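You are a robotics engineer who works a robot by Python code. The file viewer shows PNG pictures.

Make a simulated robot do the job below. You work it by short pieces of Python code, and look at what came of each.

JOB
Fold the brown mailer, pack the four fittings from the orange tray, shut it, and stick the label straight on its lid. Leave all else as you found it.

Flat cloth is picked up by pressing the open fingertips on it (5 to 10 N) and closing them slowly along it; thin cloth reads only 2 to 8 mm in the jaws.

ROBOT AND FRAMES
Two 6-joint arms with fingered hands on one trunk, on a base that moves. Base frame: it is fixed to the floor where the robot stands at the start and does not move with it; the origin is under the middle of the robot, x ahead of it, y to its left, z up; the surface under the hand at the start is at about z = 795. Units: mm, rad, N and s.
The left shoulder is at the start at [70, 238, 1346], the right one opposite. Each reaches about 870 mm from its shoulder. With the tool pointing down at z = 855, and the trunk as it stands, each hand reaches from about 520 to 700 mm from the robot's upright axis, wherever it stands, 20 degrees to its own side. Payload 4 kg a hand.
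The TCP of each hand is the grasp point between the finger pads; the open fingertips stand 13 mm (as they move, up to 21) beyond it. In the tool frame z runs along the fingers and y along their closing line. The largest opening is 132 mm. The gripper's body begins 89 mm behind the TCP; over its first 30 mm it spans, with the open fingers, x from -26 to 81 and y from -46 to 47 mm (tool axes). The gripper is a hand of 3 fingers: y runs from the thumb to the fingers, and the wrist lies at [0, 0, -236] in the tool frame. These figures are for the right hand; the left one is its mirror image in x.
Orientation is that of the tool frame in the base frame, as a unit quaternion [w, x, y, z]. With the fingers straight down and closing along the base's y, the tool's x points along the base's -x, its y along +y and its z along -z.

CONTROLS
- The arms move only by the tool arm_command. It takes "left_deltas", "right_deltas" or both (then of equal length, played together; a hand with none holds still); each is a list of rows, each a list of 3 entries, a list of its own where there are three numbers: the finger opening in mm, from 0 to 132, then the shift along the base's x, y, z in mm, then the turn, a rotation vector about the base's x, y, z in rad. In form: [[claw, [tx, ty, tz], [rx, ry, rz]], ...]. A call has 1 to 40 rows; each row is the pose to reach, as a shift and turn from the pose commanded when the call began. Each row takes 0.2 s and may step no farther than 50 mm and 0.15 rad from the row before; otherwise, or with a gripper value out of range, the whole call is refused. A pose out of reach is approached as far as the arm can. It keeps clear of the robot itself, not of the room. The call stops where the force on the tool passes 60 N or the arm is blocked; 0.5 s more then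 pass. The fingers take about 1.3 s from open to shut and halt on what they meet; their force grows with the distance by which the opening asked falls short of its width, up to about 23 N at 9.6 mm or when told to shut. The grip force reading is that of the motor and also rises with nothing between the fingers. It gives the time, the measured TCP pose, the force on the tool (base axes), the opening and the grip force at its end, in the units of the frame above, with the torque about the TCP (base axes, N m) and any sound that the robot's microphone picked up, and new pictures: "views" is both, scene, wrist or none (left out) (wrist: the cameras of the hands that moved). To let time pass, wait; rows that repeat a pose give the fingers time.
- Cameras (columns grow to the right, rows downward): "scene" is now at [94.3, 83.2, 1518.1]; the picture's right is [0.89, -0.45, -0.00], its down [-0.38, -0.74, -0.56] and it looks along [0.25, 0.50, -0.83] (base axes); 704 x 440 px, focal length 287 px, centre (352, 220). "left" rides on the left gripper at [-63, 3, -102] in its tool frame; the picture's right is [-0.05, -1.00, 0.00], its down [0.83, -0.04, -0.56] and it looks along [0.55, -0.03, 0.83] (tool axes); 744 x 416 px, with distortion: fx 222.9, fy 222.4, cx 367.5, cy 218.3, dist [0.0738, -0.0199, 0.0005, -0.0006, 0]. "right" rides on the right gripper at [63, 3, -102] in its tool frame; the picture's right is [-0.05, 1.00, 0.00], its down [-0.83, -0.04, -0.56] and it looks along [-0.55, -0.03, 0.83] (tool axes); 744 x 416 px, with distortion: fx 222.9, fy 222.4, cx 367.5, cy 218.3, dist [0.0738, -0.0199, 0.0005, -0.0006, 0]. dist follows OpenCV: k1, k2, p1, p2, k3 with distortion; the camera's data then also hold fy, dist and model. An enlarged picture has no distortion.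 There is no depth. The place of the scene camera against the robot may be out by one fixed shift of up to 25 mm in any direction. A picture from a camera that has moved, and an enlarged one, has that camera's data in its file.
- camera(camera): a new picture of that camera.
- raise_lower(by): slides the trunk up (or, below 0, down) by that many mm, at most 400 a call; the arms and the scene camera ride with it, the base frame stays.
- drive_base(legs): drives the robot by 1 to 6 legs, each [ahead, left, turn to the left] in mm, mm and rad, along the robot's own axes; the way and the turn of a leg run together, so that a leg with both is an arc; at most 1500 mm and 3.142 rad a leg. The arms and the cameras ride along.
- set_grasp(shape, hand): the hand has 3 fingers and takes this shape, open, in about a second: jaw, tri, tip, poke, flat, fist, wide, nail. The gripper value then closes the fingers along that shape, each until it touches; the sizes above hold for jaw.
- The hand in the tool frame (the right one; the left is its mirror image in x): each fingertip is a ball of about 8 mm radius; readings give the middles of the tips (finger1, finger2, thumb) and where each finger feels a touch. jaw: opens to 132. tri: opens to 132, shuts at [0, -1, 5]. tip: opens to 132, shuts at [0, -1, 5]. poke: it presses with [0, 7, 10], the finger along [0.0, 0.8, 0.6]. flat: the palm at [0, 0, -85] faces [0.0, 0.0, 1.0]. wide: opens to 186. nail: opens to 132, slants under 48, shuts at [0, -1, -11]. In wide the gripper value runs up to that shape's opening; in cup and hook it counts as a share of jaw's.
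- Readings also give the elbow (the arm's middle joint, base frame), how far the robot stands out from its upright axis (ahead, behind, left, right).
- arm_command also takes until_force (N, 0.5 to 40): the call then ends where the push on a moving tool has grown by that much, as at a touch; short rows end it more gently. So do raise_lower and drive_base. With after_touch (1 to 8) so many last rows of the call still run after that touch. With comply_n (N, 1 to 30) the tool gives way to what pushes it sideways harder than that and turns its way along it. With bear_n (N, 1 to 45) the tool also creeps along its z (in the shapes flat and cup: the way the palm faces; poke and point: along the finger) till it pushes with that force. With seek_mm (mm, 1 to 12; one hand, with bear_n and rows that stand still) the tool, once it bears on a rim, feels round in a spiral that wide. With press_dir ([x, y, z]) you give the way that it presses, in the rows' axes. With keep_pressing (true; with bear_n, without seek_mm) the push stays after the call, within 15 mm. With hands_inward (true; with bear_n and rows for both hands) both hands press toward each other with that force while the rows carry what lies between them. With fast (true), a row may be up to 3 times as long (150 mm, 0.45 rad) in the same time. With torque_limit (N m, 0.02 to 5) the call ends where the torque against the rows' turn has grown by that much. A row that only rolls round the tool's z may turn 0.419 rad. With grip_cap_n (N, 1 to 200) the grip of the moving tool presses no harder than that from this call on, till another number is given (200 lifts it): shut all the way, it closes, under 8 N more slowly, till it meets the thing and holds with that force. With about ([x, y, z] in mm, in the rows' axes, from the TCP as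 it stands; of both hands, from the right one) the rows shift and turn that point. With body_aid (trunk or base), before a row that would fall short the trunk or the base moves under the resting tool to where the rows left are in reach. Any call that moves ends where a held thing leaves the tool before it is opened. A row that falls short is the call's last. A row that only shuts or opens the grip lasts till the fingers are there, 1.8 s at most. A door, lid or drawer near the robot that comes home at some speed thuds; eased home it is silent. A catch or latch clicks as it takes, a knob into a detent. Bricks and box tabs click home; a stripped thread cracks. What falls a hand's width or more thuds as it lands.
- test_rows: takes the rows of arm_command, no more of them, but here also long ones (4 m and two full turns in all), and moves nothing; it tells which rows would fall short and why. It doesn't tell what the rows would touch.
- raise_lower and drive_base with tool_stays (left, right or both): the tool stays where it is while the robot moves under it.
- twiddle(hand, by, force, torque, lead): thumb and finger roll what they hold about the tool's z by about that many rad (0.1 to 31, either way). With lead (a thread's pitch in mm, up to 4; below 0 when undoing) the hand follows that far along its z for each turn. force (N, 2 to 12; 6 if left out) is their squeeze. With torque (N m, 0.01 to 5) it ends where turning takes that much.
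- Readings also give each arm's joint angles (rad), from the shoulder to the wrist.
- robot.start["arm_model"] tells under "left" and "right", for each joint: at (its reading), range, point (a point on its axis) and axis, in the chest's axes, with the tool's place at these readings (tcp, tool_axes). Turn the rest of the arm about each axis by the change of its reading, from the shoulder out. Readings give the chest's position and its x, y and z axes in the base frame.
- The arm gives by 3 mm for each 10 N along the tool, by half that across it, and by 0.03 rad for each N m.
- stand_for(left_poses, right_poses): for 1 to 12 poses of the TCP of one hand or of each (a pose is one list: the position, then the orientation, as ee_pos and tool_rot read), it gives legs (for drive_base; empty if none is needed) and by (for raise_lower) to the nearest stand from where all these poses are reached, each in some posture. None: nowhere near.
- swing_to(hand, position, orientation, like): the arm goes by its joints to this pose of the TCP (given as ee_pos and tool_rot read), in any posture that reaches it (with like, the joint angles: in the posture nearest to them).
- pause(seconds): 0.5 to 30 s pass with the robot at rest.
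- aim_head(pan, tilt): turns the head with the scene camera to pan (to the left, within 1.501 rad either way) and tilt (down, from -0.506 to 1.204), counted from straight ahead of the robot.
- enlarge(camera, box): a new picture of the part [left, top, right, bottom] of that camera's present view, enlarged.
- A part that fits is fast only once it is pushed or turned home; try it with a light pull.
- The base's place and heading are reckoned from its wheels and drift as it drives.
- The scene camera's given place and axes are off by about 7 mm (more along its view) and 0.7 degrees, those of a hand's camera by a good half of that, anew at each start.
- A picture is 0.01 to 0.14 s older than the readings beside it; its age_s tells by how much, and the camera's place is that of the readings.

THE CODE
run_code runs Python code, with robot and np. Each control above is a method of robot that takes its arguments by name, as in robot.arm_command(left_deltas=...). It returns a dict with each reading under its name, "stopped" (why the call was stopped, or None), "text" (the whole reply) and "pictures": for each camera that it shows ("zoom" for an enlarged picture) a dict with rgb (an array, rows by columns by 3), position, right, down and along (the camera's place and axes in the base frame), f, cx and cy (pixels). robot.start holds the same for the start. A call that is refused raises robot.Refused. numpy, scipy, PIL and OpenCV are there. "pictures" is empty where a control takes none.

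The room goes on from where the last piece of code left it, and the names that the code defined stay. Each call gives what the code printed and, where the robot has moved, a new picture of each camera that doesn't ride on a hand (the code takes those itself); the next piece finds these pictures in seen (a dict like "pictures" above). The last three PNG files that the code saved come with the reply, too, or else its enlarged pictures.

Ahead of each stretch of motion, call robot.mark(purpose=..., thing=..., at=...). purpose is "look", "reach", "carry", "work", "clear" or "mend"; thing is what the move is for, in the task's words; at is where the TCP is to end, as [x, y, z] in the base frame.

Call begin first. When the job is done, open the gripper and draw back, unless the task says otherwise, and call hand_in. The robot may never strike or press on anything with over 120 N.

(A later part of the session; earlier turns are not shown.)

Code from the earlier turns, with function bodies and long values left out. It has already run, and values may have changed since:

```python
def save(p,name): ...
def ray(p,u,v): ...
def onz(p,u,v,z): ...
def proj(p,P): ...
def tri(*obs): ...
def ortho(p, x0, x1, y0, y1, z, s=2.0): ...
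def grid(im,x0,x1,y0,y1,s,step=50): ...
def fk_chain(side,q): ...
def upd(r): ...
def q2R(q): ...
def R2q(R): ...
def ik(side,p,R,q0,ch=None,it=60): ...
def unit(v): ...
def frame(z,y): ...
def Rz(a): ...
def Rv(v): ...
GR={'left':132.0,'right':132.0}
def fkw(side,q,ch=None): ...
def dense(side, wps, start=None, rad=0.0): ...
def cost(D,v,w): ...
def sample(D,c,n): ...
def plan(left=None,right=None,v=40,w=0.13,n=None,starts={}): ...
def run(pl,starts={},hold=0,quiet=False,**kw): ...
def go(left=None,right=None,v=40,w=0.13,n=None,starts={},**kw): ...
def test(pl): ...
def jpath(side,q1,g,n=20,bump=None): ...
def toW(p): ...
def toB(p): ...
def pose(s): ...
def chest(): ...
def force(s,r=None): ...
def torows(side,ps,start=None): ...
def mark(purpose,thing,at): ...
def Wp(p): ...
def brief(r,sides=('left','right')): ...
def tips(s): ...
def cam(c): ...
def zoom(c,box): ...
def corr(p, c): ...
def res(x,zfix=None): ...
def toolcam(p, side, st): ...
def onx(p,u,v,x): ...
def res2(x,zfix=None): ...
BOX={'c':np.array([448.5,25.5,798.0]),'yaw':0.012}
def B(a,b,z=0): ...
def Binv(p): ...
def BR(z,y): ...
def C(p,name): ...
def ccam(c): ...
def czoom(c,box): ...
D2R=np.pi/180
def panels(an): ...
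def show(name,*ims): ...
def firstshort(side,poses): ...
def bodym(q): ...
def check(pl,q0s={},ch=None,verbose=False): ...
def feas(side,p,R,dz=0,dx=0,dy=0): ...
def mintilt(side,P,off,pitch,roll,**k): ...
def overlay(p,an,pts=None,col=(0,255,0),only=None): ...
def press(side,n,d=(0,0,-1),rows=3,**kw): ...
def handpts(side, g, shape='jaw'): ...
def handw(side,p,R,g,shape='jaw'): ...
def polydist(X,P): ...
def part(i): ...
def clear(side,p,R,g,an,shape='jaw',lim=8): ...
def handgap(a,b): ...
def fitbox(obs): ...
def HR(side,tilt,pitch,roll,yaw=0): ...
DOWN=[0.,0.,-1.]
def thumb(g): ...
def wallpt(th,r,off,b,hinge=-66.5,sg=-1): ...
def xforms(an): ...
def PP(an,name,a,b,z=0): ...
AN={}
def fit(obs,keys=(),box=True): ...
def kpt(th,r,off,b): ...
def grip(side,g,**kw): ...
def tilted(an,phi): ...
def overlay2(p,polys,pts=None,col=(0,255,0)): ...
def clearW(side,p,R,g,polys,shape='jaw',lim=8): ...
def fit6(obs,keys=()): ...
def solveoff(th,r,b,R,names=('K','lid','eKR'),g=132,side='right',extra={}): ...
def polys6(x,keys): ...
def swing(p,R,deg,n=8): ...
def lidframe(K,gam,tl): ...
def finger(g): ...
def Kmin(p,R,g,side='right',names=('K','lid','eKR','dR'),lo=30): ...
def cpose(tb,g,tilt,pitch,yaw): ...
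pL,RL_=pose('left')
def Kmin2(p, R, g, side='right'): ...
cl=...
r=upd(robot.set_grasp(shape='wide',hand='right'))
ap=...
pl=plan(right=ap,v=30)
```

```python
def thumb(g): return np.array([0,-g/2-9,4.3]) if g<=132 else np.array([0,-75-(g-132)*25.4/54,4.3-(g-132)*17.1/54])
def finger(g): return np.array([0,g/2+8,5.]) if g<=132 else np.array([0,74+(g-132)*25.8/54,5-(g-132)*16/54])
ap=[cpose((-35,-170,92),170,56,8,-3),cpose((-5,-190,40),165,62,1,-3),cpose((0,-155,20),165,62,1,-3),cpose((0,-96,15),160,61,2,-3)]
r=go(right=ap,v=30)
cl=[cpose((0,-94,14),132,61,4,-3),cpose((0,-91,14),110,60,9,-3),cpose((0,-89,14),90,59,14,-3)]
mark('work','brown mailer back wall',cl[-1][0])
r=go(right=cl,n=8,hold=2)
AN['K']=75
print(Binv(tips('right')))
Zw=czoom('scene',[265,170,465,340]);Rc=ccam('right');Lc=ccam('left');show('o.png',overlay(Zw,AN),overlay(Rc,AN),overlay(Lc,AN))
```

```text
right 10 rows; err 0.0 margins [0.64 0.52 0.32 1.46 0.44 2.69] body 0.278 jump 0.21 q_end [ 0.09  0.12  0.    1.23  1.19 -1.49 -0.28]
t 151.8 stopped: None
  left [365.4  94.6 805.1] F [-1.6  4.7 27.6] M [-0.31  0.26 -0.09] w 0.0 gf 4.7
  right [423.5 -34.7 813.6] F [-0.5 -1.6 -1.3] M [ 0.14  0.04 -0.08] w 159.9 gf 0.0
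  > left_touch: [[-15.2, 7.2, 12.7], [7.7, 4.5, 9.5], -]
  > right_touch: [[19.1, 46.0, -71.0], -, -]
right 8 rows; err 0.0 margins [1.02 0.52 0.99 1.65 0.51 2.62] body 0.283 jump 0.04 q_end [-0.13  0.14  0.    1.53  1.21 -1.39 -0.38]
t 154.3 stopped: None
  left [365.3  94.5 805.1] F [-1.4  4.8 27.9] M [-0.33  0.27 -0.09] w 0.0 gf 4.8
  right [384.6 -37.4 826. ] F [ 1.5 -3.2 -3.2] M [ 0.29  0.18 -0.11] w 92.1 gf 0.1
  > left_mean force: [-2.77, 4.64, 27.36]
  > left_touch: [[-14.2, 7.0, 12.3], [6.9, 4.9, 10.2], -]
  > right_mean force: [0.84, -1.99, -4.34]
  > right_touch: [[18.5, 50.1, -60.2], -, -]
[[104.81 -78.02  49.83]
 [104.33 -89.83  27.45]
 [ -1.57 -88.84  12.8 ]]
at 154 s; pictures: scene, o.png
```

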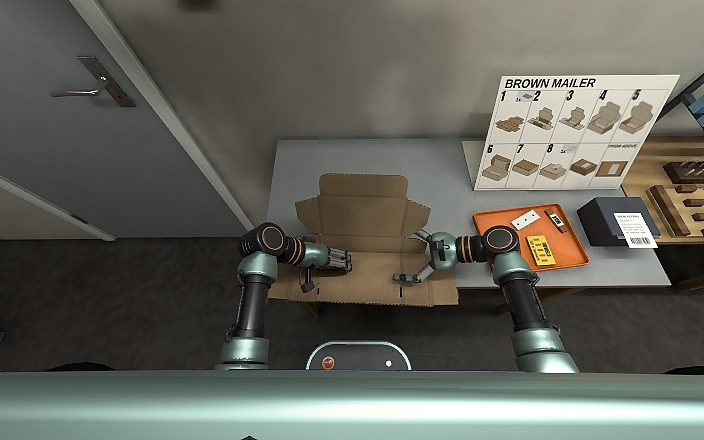

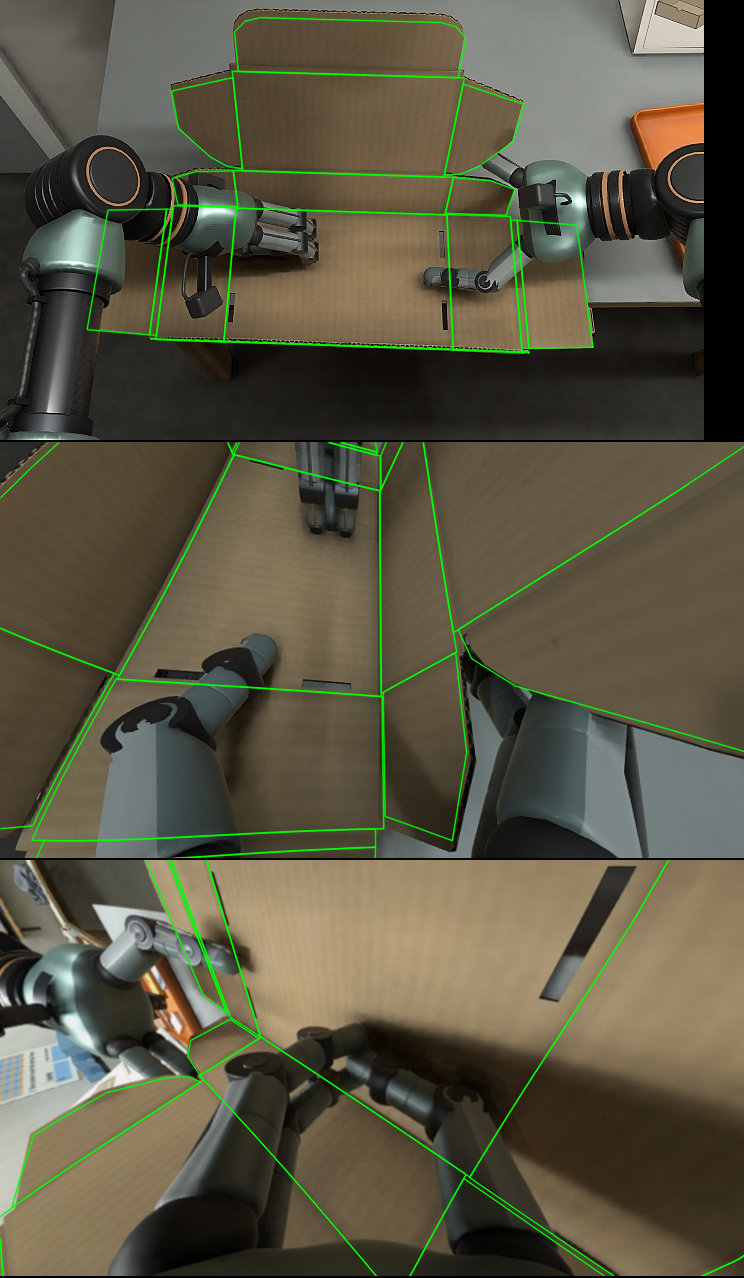

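```python
q=cpose((0,-88,13),74,62,13,-3);print(Kmin2(*q),clear('right',*q,dict(AN,K=84),lim=5))
mark('work','brown mailer back wall',q[0])
r=go(right=[q],n=5)
p,R=pose('right')
r=run(plan(right=[(p-[0,0,6],R,74)],v=2),until_force=4,quiet=True)
r=press('right',28,rows=5,keep_pressing=True)
AN['K']=84
print(Binv(tips('right')))
Zw=czoom('scene',[265,170,465,340]);Rc=ccam('right');Lc=ccam('left');show('o.png',overlay(Zw,AN),overlay(Rc,AN),overlay(Lc,AN))
```

```text
78 {'base': (3.9, 'thtip'), 'eKR': (-3.3, 'f2prox'), 'dR': (1.5, 'f1prox')}
right 5 rows; err 0.0 margins [1.02 0.54 1.   1.6  0.6  2.59] body 0.302 jump 0.01 q_end [-0.13  0.15  0.    1.48  1.27 -1.4  -0.42]
t 155.8 stopped: None
  left [365.4  94.6 805.1] F [-1.5  5.6 27.8] M [-0.33  0.28 -0.07] w 0.0 gf 5.4
  right [379.1 -38.2 822.2] F [ 1.8 -0.8  0.3] M [-0.02  0.06  0.03] w 74.9 gf 0.1
  > left_touch: [[-15.0, 7.3, 13.4], [7.8, 5.1, 9.8], -]
  > right_touch: [[19.2, 50.0, -53.1], [-11.7, 38.1, -61.5], -]
t 158.6 stopped: None
  left [365.2  94.5 805.1] F [ 1.2  4.8 25.8] M [-0.31  0.28 -0.04] w 0.0 gf 5.6
  right [379.6 -37.8 818.8] F [ 1.3 -1.9 26.4] M [-0.06  1.05  0.14] w 72.8 gf 0.0
  > left_mean force: [-0.34, 4.12, 26.06]
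  > left_touch: [[-14.6, 6.6, 12.5], [7.0, 4.8, 10.4], -]
  > right_mean force: [1.12, -1.76, 21.61]
  > right_touch: [[15.1, 39.7, 3.9], [-11.2, 35.1, -68.0], [-5.2, -50.3, 13.7]]
[[ 86.36 -78.98  39.01]
 [ 92.06 -89.15  17.66]
 [  2.08 -89.73   9.38]]
at 159 s; pictures: scene, o.png
```

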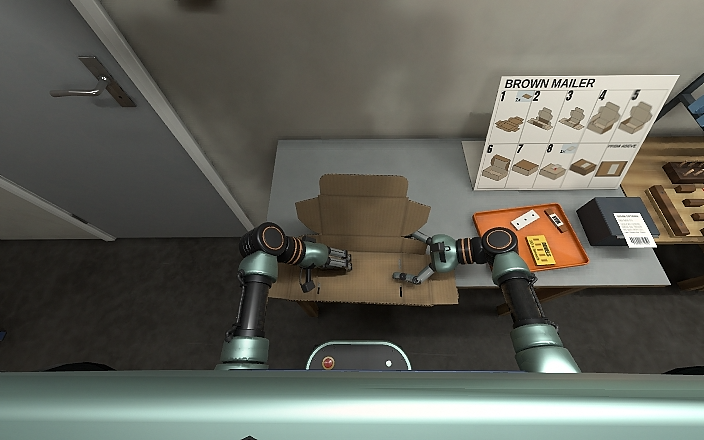

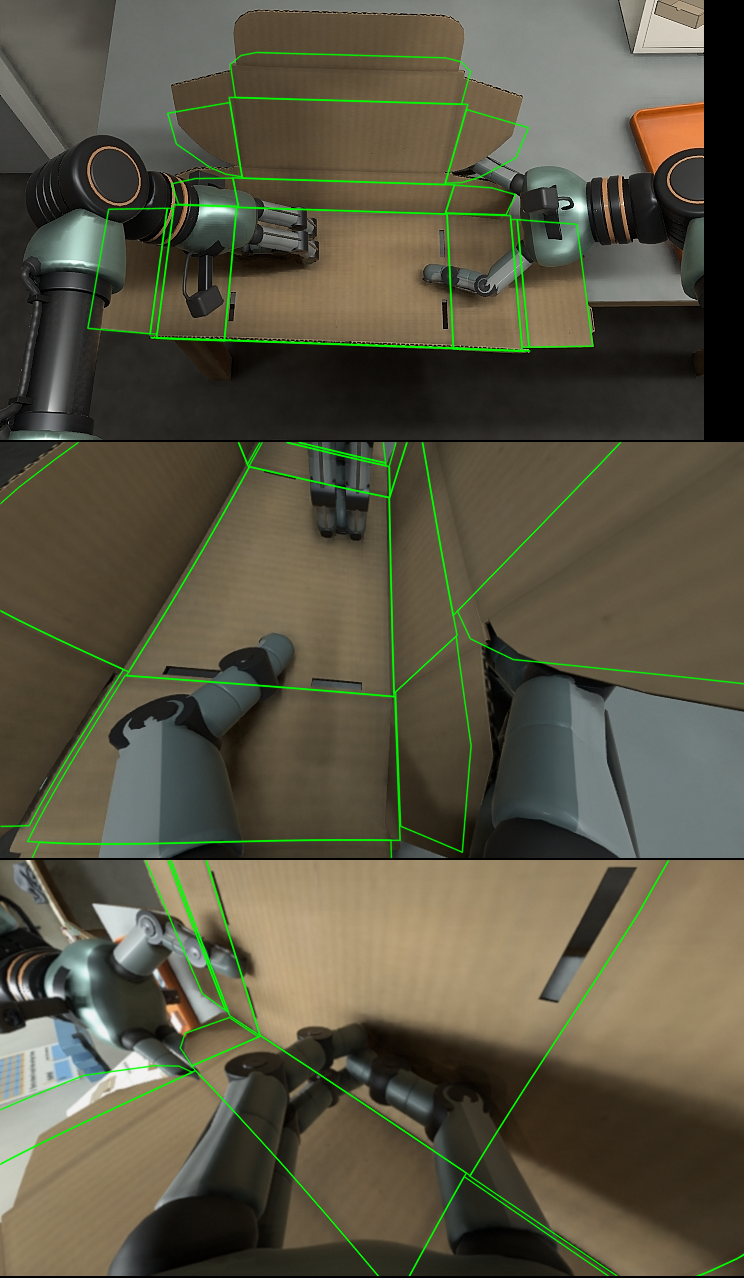

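```python
p,R=pose('right');tb=tips('right')[2]
Rr_=Rv([0,-3.5*D2R,0]);p1=tb+Rr_@(p-tb)+[-8,0,0]
mark('work','brown mailer back wall',p1)
r=go(right=[(p1,Rr_@R,74)],n=5,bear_n=28,press_dir=DOWN,keep_pressing=True,hold=1)
print(Binv(tips('right')))
Zw=czoom('scene',[265,170,465,340]);Rc=ccam('right');Lc=ccam('left');show('o.png',overlay(Zw,AN),overlay(Rc,AN),overlay(Lc,AN))
```

```text
right 5 rows; err 0.0 margins [0.99 0.55 1.03 1.57 0.6  2.53] body 0.31 jump 0.01 q_end [-0.16  0.15  0.    1.49  1.29 -1.38 -0.48]
t 160.3 stopped: None
  left [365.2  94.5 805.1] F [-0.2  4.7 26.6] M [-0.35  0.27 -0.1 ] w 0.0 gf 5.4
  right [373.8 -39.3 820.7] F [ 6.4 -5.3 27.3] M [0.08 1.32 0.26] w 70.7 gf 0.0
  > left_touch: [[-15.5, 6.5, 12.8], [7.4, 5.2, 8.7], -]
  > right_touch: [[14.1, 39.9, 4.6], -, [-5.2, -45.4, 14.0]]
[[ 79.95 -79.2   42.35]
 [ 86.46 -90.78  22.1 ]
 [  0.18 -90.91  10.35]]
at 160 s; pictures: scene, o.png
```

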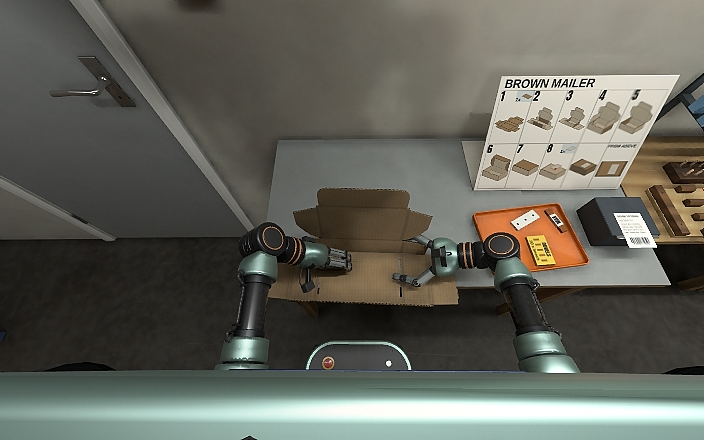

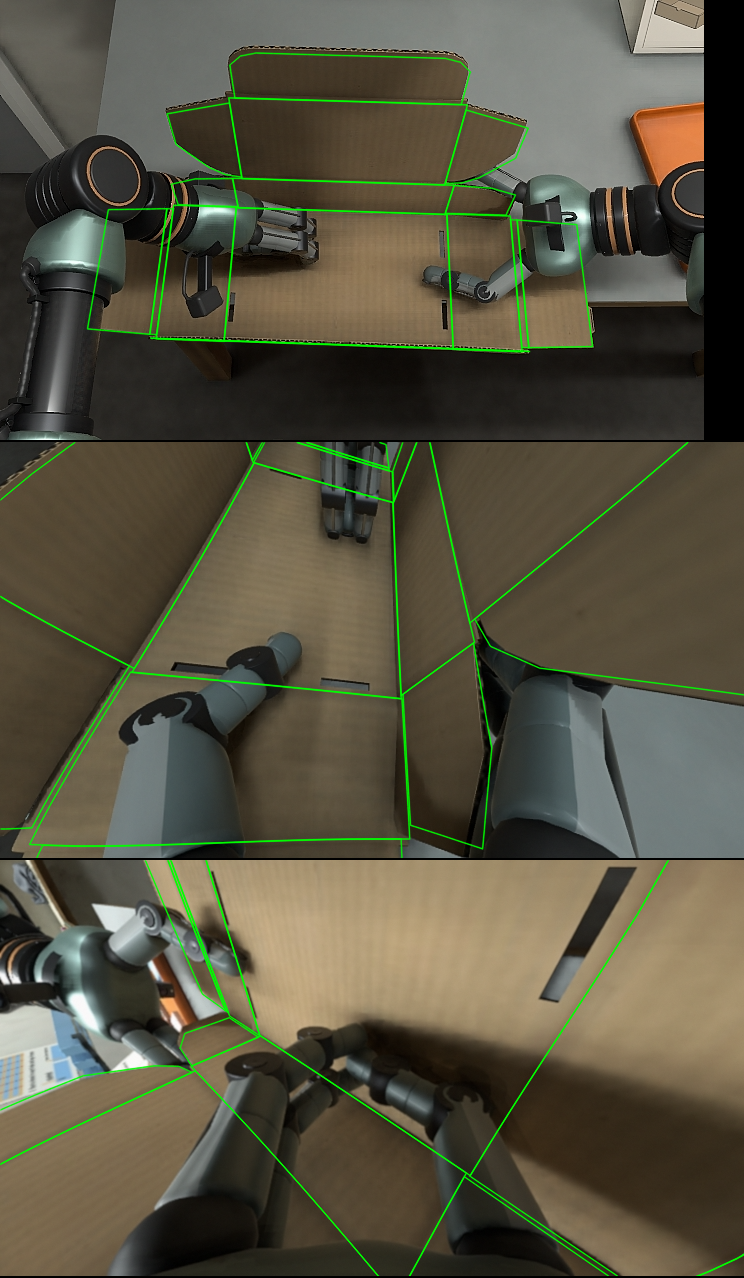

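```python
AN.update(K=83,F=79,lid=0,dR=3)
def earpose(side,al,rho=46,z=21,tilt=45,extra=0):
    s=1 if side=='left' else -1;t=al*D2R
    aF=-66.5-z*np.tan((90-AN['F'])*D2R)+rho*np.sin(t)-(9.5+extra)*np.cos(t)
    aK=66.5+(z+8)*np.tan((90-AN['K'])*D2R)-rho*np.sin(t)+(9.5+extra)*np.cos(t)
    b=s*(105+rho*np.cos(t)+9.5*np.sin(t));d=aK-aF
    gs=np.arange(0,187);g=float(gs[np.argmin([abs(finger(x)[1]-thumb(x)[1]-d) for x in gs])])
    R=HR(side,tilt,0,0,0);mid=(finger(g)+thumb(g))/2
    return (B((aF+aK)/2,b,z)-R@mid,R,g)
def earangle(side,q,name):
    for al in range(0,170,2):
        if all(clear(side,*q,dict(AN,**{name:a2}),lim=50).get(name,(9,))[0]>=-0.8 for a2 in(al,al+6,al+14)) and al>=q_al-25: return al
for q_al in(0,30,60,90,105,120,130):
    q=earpose('left',q_al);aF,aK=earangle('left',q,'eFL'),earangle('left',q,'eKL')
    print(q_al,Binv(q[0]).round(),q[2],aF,aK,feas('left',*q[:2])[0],clear('left',*q,dict(AN,eFL=aF or 0,eKL=aK or 0),lim=4))
```

```text
0 [  0. 152.  22.] 143.0 10 10 True {'eFL': (0.6, 'thmid'), 'eKL': (0.7, 'f2mid')}
30 [  0. 153.  24.] 94.0 30 36 True {'eFL': (-0.3, 'thtip'), 'eKL': (0.1, 'f2tip'), 'oL': (3.4, 'f1tip')}
60 [  0. 140.  24.] 53.0 60 70 True {'eFL': (0.1, 'thtip'), 'eKL': (0.3, 'f2tip'), 'oL': (3.4, 'f1tip')}
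90 [  0. 118.  24.] 32.0 90 100 True {'eFL': (0.4, 'thtip'), 'eKL': (-0.2, 'f2tip'), 'oL': (3.4, 'f1tip')}
105 [  0. 106.  24.] 30.0 104 114 True {'base': (4.0, 'f1tip'), 'eFL': (-0.4, 'thtip'), 'eKL': (-0.4, 'f2tip'), 'oL': (3.4, 'f1tip')}
120 [ 0. 94. 24.] 34.0 120 128 True {'base': (3.4, 'f1tip'), 'eFL': (0.6, 'thtip'), 'eKL': (-0.0, 'f2tip')}
130 [ 0. 86. 24.] 41.0 130 138 True {'base': (3.4, 'f1tip'), 'eFL': (0.5, 'thtip'), 'eKL': (0.4, 'f2mid')}
at 160 s; pictures: none, as the robot has not moved
```

```python
pL,RL_=pose('left');Re=HR('left',45,0,0,0)
q0=earpose('left',0,extra=11);print(q0[2],Binv(q0[0]))
pre=q0[0]-Re[:,2]*55
w=[(pL+[0,15,35],RL_,0),(B(8,140,70),HR('left',43,2,45),0),(pre,Re,30)]
pl=plan(left=w,v=35,w=0.14);check(pl);print([{k:v for k,v in clear('left',*q,AN,lim=6).items()} for q in pl['left']])
print(clear('left',pre,Re,132,AN,lim=20))
mark('reach','brown mailer left ears',q0[0])
r=run(pl)
r=upd(robot.set_grasp(shape='wide',hand='left'));GR['left']=186
r=go(left=[q0],v=20)
Zw=czoom('scene',[265,170,465,340]);Rc=ccam('right');Lc=ccam('left');show('o.png',overlay(Zw,AN),overlay(Rc,AN),overlay(Lc,AN))
```

```text
166.0 [  0.11 146.92  16.92]
left 13 rows; err 0.0 margins [0.93 0.32 0.62 1.65 0.41 1.41] body 0.075 jump 0.16 q_end [-0.23  0.44  0.    1.78  1.22 -1.5   0.02]
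[{}, {}, {}, {}, {}, {}, {}, {}, {}, {}, {}, {}, {}]
{'eFL': (9.3, 'thtip'), 'eKL': (8.8, 'f2tip')}
t 164.1 stopped: None
  left [341.4 238.7 843.6] F [ 0.1 -0.1 -0.5] M [ 0.02 -0.02  0.01] w 30.2 gf 0.1
  right [374.7 -37.3 819.9] F [ 1.2 -4.3 28.7] M [0.12 1.28 0.12] w 69.2 gf 0.4
  > right_touch: [[14.9, 41.7, 3.5], [-12.5, 34.0, -67.3], [-5.0, -44.7, 13.6]]
left 3 rows; err 0.0 margins [0.94 0.67 0.79 1.72 0.49 2.94] body 0.426 jump 0.05 q_end [-0.21  0.27  0.    1.69  1.05 -1.5  -0.06]
t 166.2 stopped: None
  left [341.1 200.2 814.7] F [-0.6  1.9  1.2] M [ 0.    0.   -0.03] w 169.2 gf 5.0
  right [374.7 -37.3 819.9] F [ 2.9 -5.1 27.7] M [0.11 1.21 0.18] w 69.3 gf 0.1
  > left_touch: [[-11.0, 72.4, -31.6], -, [-4.7, -71.4, -34.0]]
  > right_touch: [[14.4, 40.8, 4.3], [-12.5, 34.1, -68.0], [-5.3, -45.6, 13.1]]
at 167 s; pictures: scene, o.png
```

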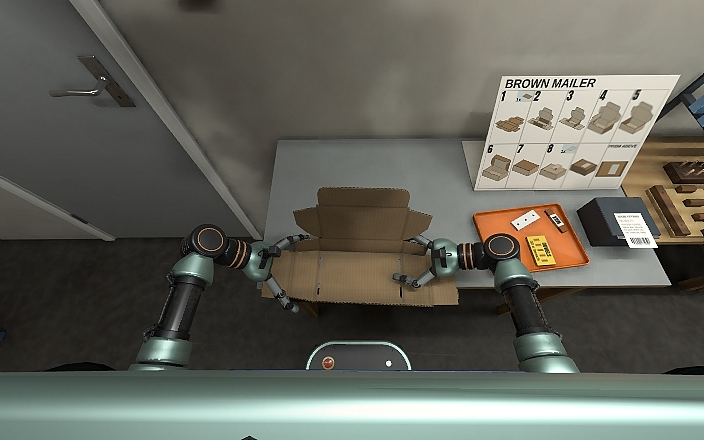

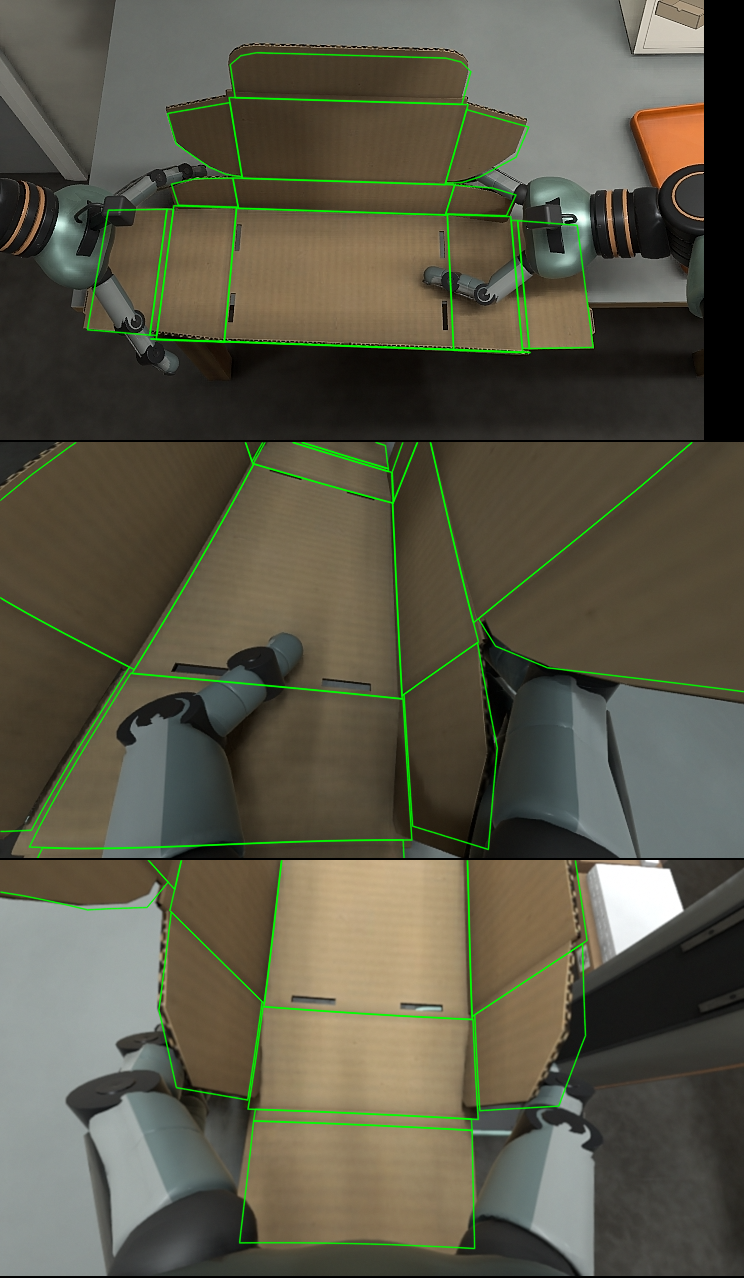

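```python
ew=[earpose('left',a_) for a_ in(5,18,32,46,60,75,90)]
mark('work','brown mailer left ears',ew[-1][0])
r=go(left=ew,n=14)
ew=[earpose('left',a_) for a_ in(103,116,128)]
mark('work','brown mailer left ears',ew[-1][0])
r=go(left=ew,v=5,until_force=9,hold=2)
AN.update(eFL=128,eKL=134)
print(Binv(tips('left')))
Zw=czoom('scene',[265,170,465,340]);Rc=ccam('right');Lc=ccam('left');show('o.png',overlay(Zw,AN),overlay(Rc,AN),overlay(Lc,AN))
```

```text
left 14 rows; err 0.0 margins [0.94 0.58 0.77 1.78 0.47 2.95] body 0.339 jump 0.04 q_end [-0.21  0.18  0.    1.74  0.96 -1.54 -0.03]
t 170.2 stopped: None
  left [341.6 172.7 820.6] F [0.3 3.7 0.8] M [-0.09  0.01  0.05] w 143.0 gf 5.3
  right [374.6 -37.3 819.9] F [ 1.4 -4.8 27.5] M [0.1  1.22 0.16] w 69.3 gf 0.1
  > left_touch: [[-14.1, 61.0, -36.4], -, [-1.6, -51.2, -42.4]]
  > right_touch: [[13.8, 41.0, 4.3], [-12.1, 34.1, -66.2], [-5.2, -44.3, 12.7]]
left 7 rows; err 0.0 margins [0.94 0.48 0.76 1.91 0.45 2.97] body 0.237 jump 0.02 q_end [-0.21  0.08  0.    1.75  0.86 -1.56 -0.03]
t 171.7 stopped: stopped in row 5 (left hand): the force on the tool changed by as much as was asked; the commanded pose now lies on the row's line, as far along as the tool got
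  left [340.4 161.9 823.8] F [1.2 0.9 1.9] M [ 0.04 -0.07  0.36] w 130.5 gf 14.3
  right [372.4 -37.3 820.2] F [-0.9 -4.5 28.2] M [0.11 1.14 0.16] w 67.1 gf 0.1
  > left_touch: [[-10.6, 64.2, -4.8], [10.1, 64.5, 8.4], [-0.2, -64.2, 3.6]]
  > right_touch: [-, -, [-5.6, -41.6, 12.4]]
[[ 71.65  96.87  30.17]
 [ 71.58 112.6   13.23]
 [-71.03 103.31  21.83]]
at 172 s; pictures: scene, o.png
```

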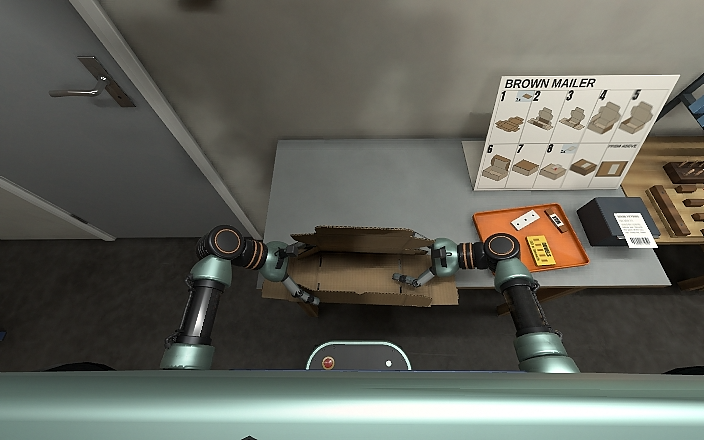

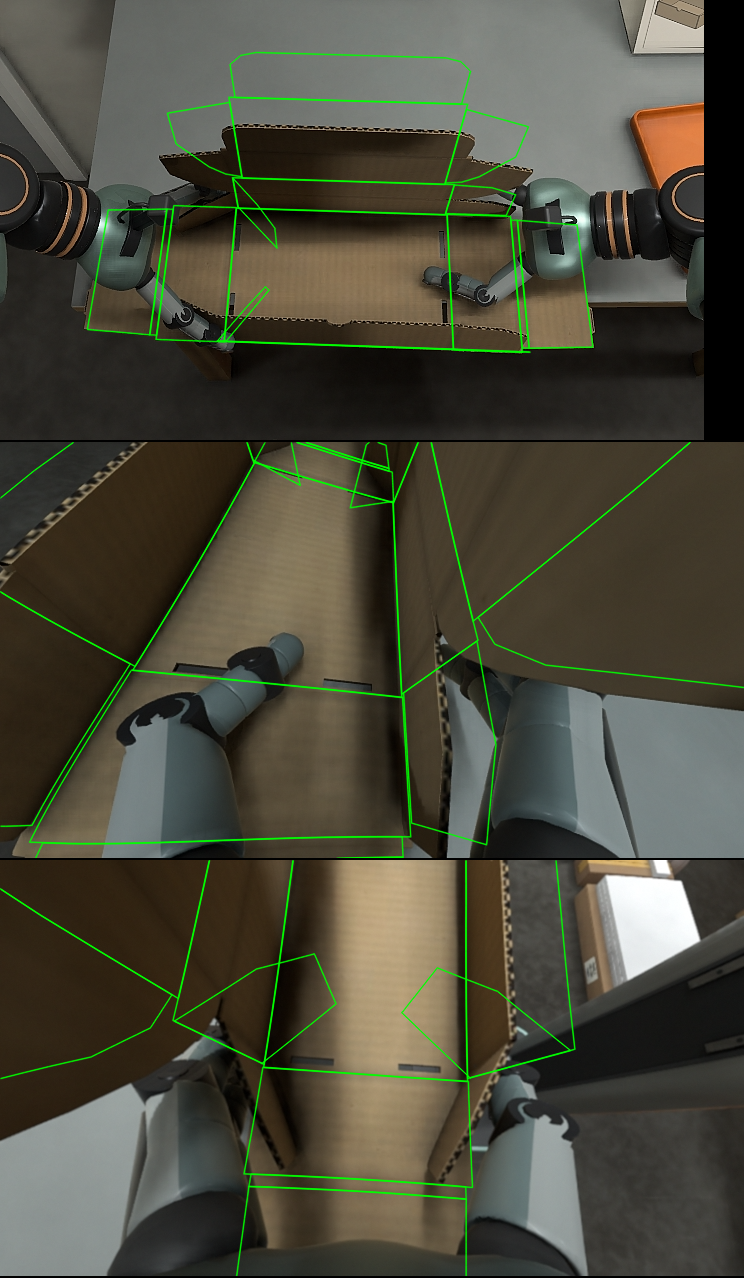

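```python
p,R=pose('left');GR['left']=130
Rq=HR('left',45,0,0,0)
mark('mend','brown mailer left ears',B(0,150,23))
r=grip('left',146)
r=go(left=[(B(0,152,23),Rq,146)],v=14)
mark('work','brown mailer left ears',B(0,152,23))
r=grip('left',80,grip_cap_n=200)
print(Binv(tips('left')))
AN.update(eFL=35,eKL=35)
Rc=ccam('right');Lc=ccam('left');show('o.png',overlay(Rc,AN),overlay(Lc,AN))
```

```text
t 175.2 stopped: None
  left [343.1 161.3 825.5] F [0.1 1.  2.1] M [-0.02  0.06  0.02] w 143.1 gf 5.5
  > left_mean force: [0.43, 0.65, 0.74]
  > left_touch: [[-12.8, 65.0, -30.5], -, [1.9, -52.7, -42.9]]
  > right_mean force: [7.52, -2.83, 27.96]
  > right_touch: [-, -, [-4.6, -48.8, 12.8]]
left 4 rows; err 0.0 margins [0.93 0.59 0.76 1.79 0.49 2.96] body 0.347 jump 0.05 q_end [-0.21  0.29  0.    1.71  1.07 -1.51 -0.05]
t 176.7 stopped: None
  left [339.7 207.  817.8] F [-0.1 -0.2  0.2] M [-0.   -0.02  0.01] w 136.9 gf 0.2
  right [376.3 -38.6 822.4] F [ 6.2 -4.  28.1] M [0.11 1.16 0.14] w 79.6 gf 0.1
  > right_touch: [[14.6, 39.8, 4.5], [-12.3, 35.7, -64.0], [-4.8, -48.1, 13.8]]
t 177.8 stopped: None
  left [339.  207.1 818.6] F [1.  2.3 1.3] M [ 0.02 -0.06  0.02] w 115.2 gf 23.4
  > left_mean force: [0.72, 0.17, 0.27]
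  > left_touch: [[-13.9, 60.6, 6.7], [15.6, 64.9, 13.0], [-2.8, -54.6, 5.8]]
  > right_mean force: [7.23, -2.74, 27.23]
  > right_touch: [[14.3, 40.4, 3.8], [-13.3, 35.6, -63.3], [-5.4, -48.7, 13.1]]
[[ 64.92 139.35  23.95]
 [ 59.55 156.87   8.03]
 [-64.62 151.05  17.54]]
at 178 s; pictures: scene, o.png
```

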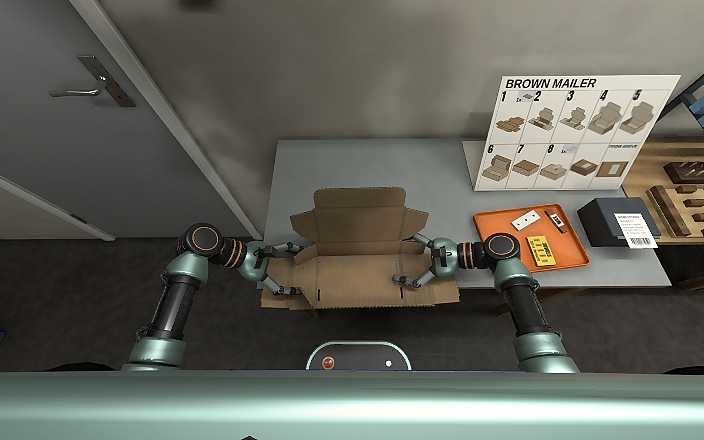

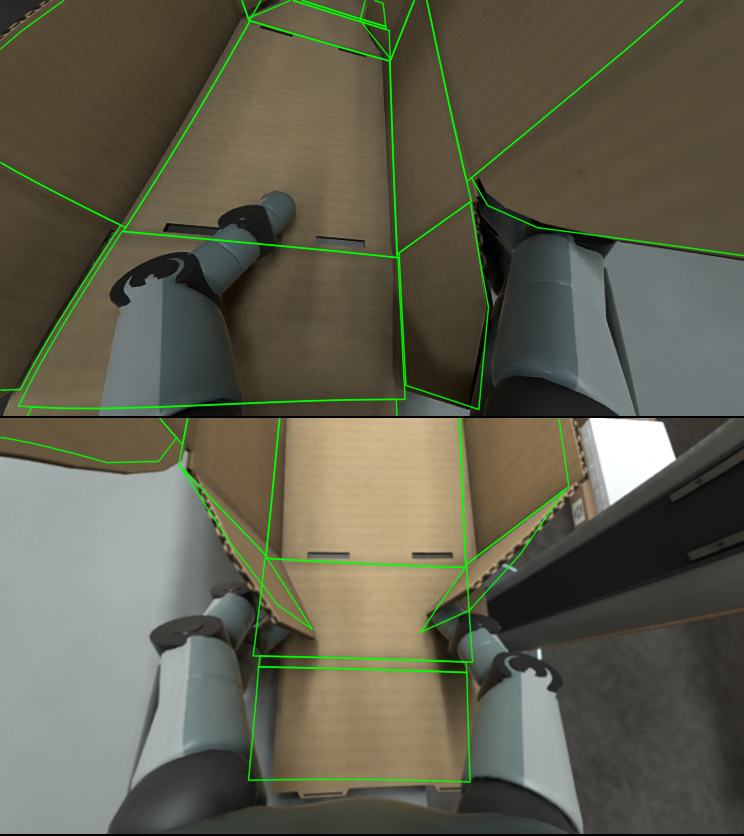

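```python
p,R=pose('left')
mark('work','brown mailer left ears',p+[0,0,5])
r=run(plan(left=[(p+[0,0,5],R,50)],n=1),hold=6)
print(r['left_fingertips'],Binv(tips('left')))
Rc=ccam('right');Lc=ccam('left');show('o.png',overlay(Rc,AN),overlay(Lc,AN))
```

```text
t 179.7 stopped: stopped in row 5 (left hand): the held thing left the tool; the commanded pose is now the measured one
  left [336.7 207.9 823.1] F [-0.7  1.3 -0.3] M [0.03 0.   0.03] w 49.2 gf 0.0
  right [373.  -35.4 821. ] F [ 1.9 -1.6 28.1] M [0.21 1.33 0.1 ] w 77.4 gf 0.0
  > left_mean force: [1.06, 1.33, -0.75]
  > left_touch: [[-14.9, 28.4, 6.3], -, -]
  > right_mean force: [3.62, -0.82, 28.46]
  > right_touch: [[13.9, 39.2, 3.3], [-14.4, 42.1, -56.0], [-4.7, -51.0, 13.2]]
[[-11.8, 32.5, 5.6], [11.8, 32.6, 5.6], [-0.8, -34.4, 4.3]] [[ 27.49 140.75  29.2 ]
 [ 27.82 157.38  12.45]
 [-39.25 151.06  22.98]]
at 180 s; pictures: scene, o.png
```

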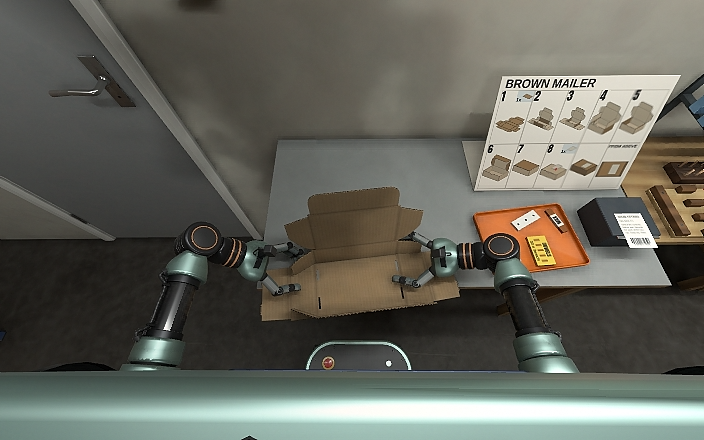

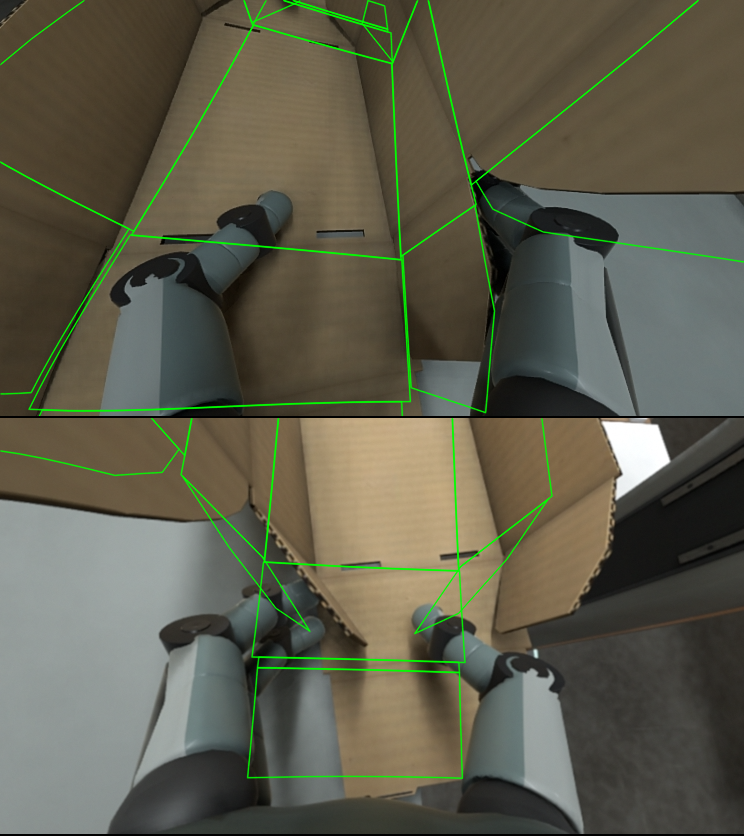

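```python
Zw=czoom('scene',[250,175,470,335]);save(Zw,'o.png')
```

```text
at 180 s; pictures: o.png
```

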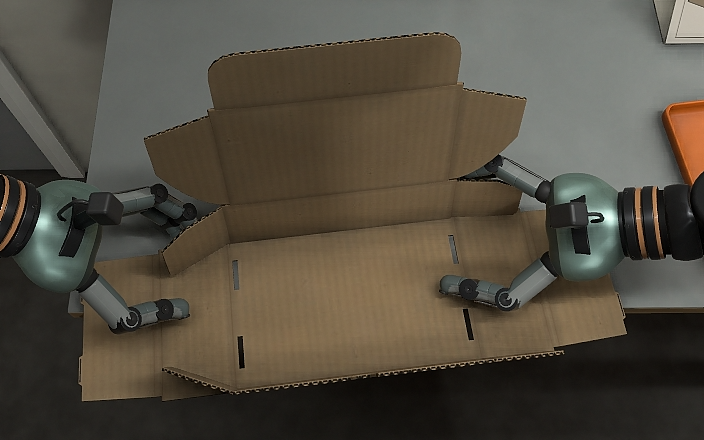

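```python
BOX['c'][:2]=[322,56];BOX['yaw']=0.11;AN.update(eFL=18,eKL=45)
ob=[(Zw,453,249,'base',35,-100.5),(Zw,468,324,'base',-35,-100.5),(Zw,241,352,'base',-35,100.5),(Zw,236,275,'base',35,100.5),(Zw,626,333,'iR',-60,-237),(Zw,82,401,'iL',-60,237),(Zw,163,369,'eFL',-112,166),(Zw,563,353,'eFR',-112,-166),(Zw,236,392,'F',-128.5,105),
(Zw,162,252,'eKL',112,166),(Zw,171,276,'eKL',69,166),(Zw,145,139,'dL',231,150),(Zw,525,98,'dR',231,-150),(Zw,209,109,'lid',256,96),(Zw,461,85,'lid',256,-96),(Zw,222,205,'K',127.5,105),
(Lc,361,147,'base',35,100.5),(Lc,460,137,'base',-35,100.5),(Lc,366,226,'eKL',69,166),(Lc,498,214,'eFL',-69,166),(Lc,605,187,'eFL',-112,166)]
fit(ob[:-2]+ob[-1:],['F','K','lid','eFL','eKL','dR'])
show('o.png',overlay(Zw,AN),overlay(Rc,AN),overlay(Lc,AN));print(Binv(tips('left')),Binv(tips('right')))
```

```text
box [319.02  56.44 798.  ] 0.127 {'F': 77, 'K': 77, 'lid': 1, 'dR': 0, 'oL': 0, 'eFL': 23, 'eKL': 29} res [0.6 0.7 1.4 1.3 1.6 2.6 2.1 0.9 3.7 1.2 1.1 0.3 0.5 1.6 1.3 0.9 1.1 0.5
 2.5 6.5]
[[ 66.55 130.06  29.2 ]
 [ 69.46 146.44  12.45]
 [  2.22 150.58  22.98]] [[  83.68  -92.58   43.11]
 [  88.41 -104.16   22.97]
 [  -1.07  -89.92    8.87]]
at 180 s; pictures: o.png
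```

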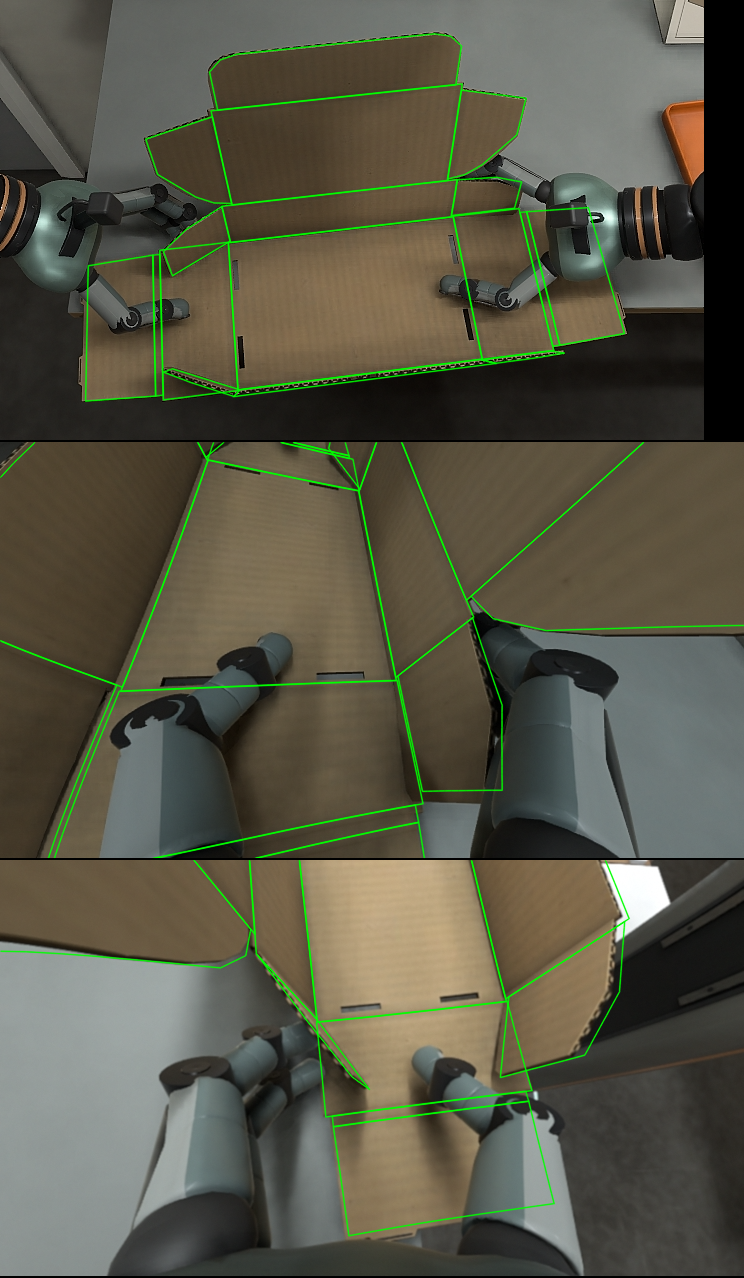

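```python
p,R=pose('left');Rq=HR('left',45,0,0,0)
tgt=B(1,153,29)
w=[(p+Rz(BOX['yaw'])@[4,32,30],R,70),(tgt+Rz(BOX['yaw'])@[0,34,30],Rq,140),(tgt,Rq,140)]
pl=plan(left=w,v=20);check(pl);print([clear('left',*q,AN,lim=5) for q in pl['left']])
mark('mend','brown mailer left ears',tgt)
r=run(pl,hold=2)
print(Binv(tips('left')))
Lc=ccam('left');show('o.png',overlay(Lc,AN))
```

```text
left 8 rows; err 0.0 margins [0.67 0.76 0.56 1.58 0.48 2.87] body 0.517 jump 0.09 q_end [-0.43  0.36  0.    1.89  1.12 -1.31  0.08]
[{}, {}, {}, {}, {}, {}, {}, {}]
t 182.3 stopped: None
  left [302.4 208.4 825.5] F [0.1 0.1 0.4] M [ 0.03 -0.01 -0.01] w 136.7 gf 0.1
  right [374.8 -36.2 821.2] F [ 1.5 -0.5 28.4] M [0.19 1.3  0.05] w 76.0 gf 0.0
  > left_mean force: [0.19, -0.11, 0.02]
  > right_mean force: [1.64, 0.05, 27.68]
  > right_touch: [[14.1, 40.2, 2.9], [-13.6, 42.1, -57.7], [-5.2, -49.8, 12.3]]
[[ 81.17 142.3   34.55]
 [ 80.93 159.45  17.2 ]
 [-76.85 151.08  26.28]]
at 182 s; pictures: scene, o.png
```

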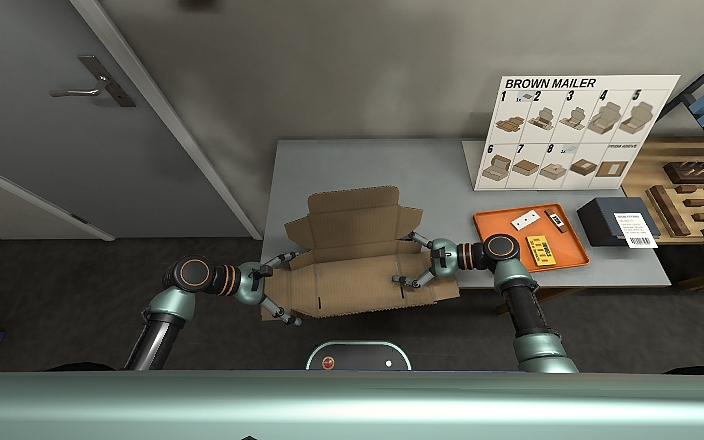

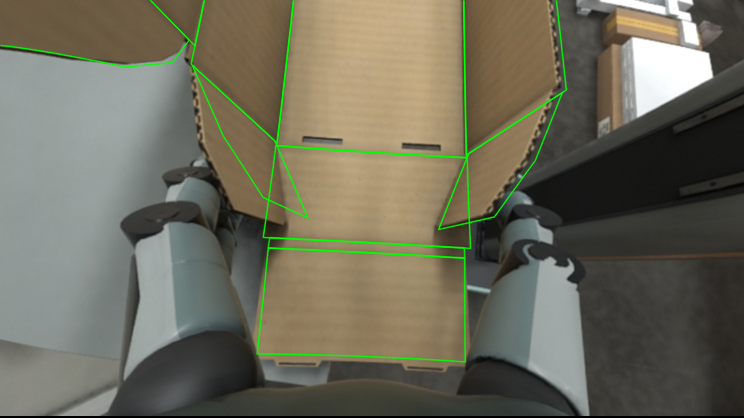

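```python
p,R=pose('left')
p1=p+Rz(BOX['yaw'])@[0,-5,1]
mark('work','brown mailer left ears',p1)
r=run(plan(left=[(p1,R,140)],n=1),quiet=True)
r=grip('left',84)
print(Binv(tips('left')))
Lc=ccam('left');show('o.png',overlay(Lc,dict(AN,eFL=40,eKL=40)))
```

```text
t 184.1 stopped: None
  left [302.  204.1 826.7] F [-0.1 -0.1  0.1] M [-0.01  0.03  0.01] w 108.1 gf 22.7
  > left_mean force: [0.46, 0.35, -0.17]
  > left_touch: [-, [8.3, 47.5, 6.8], -]
  > right_mean force: [1.38, -0.56, 28.05]
  > right_touch: [[14.4, 37.9, 2.7], [-13.3, 41.3, -57.2], [-4.3, -50.4, 13.4]]
[[ 69.11 136.28  32.95]
 [ 57.   152.97  15.56]
 [-57.39 144.8   24.44]]
at 184 s; pictures: scene, o.png
```

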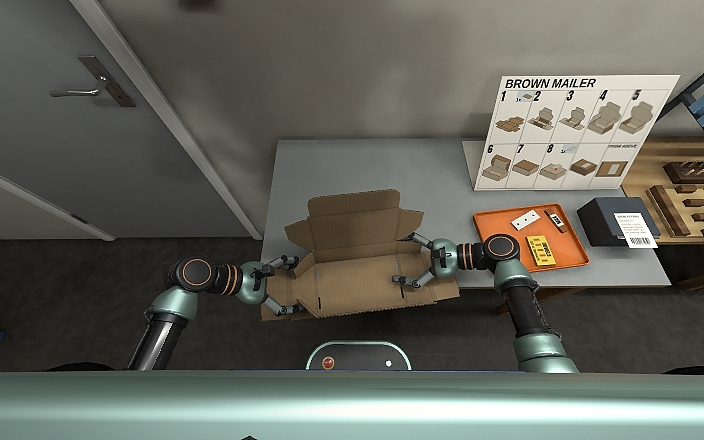

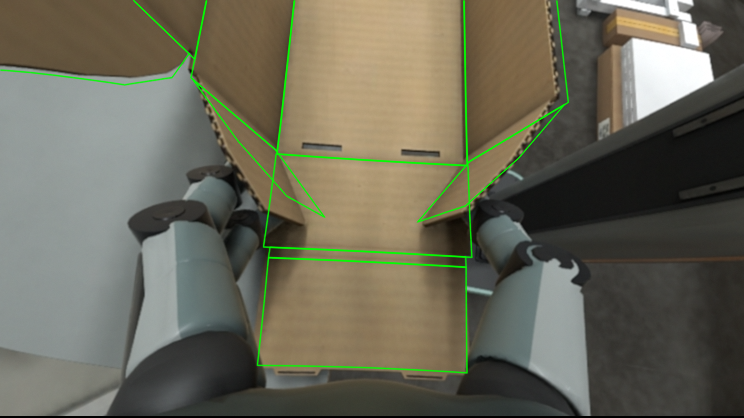

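```python
mark('mend','brown mailer',pose('right')[0])
r=press('right',12,rows=4,keep_pressing=True)
piv=tips('right')[2]*[1,1,0]
p,R=pose('left')
sw=[(a,b,114) for a,b,c in swing(p,R,-8.0,4)]
sw=[(a+Rz(BOX['yaw'])@[0,-3*(i+1)/4,0],b,c) for i,(a,b,c) in enumerate(sw)]
mark('mend','brown mailer',sw[-1][0])
r=go(left=sw,v=7,hold=1)
BOX['c']=piv+Rz(-7*D2R)@(BOX['c']-piv);BOX['yaw']-=7*D2R
Zw=czoom('scene',[250,175,470,335]);Lc=ccam('left');show('o.png',overlay(Zw,AN),overlay(Lc,AN))
```

```text
t 185.8 stopped: None
  left [304.  204.2 827.1] F [0.3 1.7 1.7] M [-0.01  0.02  0.03] w 34.9 gf 1.1
  right [373.5 -35.9 823.1] F [ 3.3 -0.4 11.2] M [ 0.13  0.61 -0.05] w 76.3 gf 0.0
  > left_mean force: [-0.33, 1.3, 0.2]
  > left_touch: [[-16.3, 30.3, 14.3], -, [-5.6, -22.8, 8.2]]
  > right_mean force: [2.6, 0.32, 14.89]
  > right_touch: [[14.3, 39.3, 3.0], [-12.4, 43.1, -53.6], [-5.4, -51.1, 12.6]]
left 5 rows; err 0.0 margins [0.76 0.69 0.64 1.76 0.51 2.93] body 0.449 jump 0.04 q_end [-0.24  0.29  0.    1.76  1.07 -1.49 -0.01]
t 188.2 stopped: None
  left [337.3 201.1 827.2] F [-0.5  0.6 -0.6] M [-0.01  0.   -0.05] w 113.1 gf 0.1
  right [373.5 -35.9 823. ] F [ 4.4  0.3 12.4] M [ 0.08  0.68 -0.01] w 76.3 gf 0.0
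  > left_touch: [-, -, [-4.6, -59.7, 8.0]]
  > right_touch: [[13.4, 40.7, 2.5], [-12.8, 42.9, -53.2], [-4.9, -50.8, 13.1]]
at 189 s; pictures: scene, o.png
```

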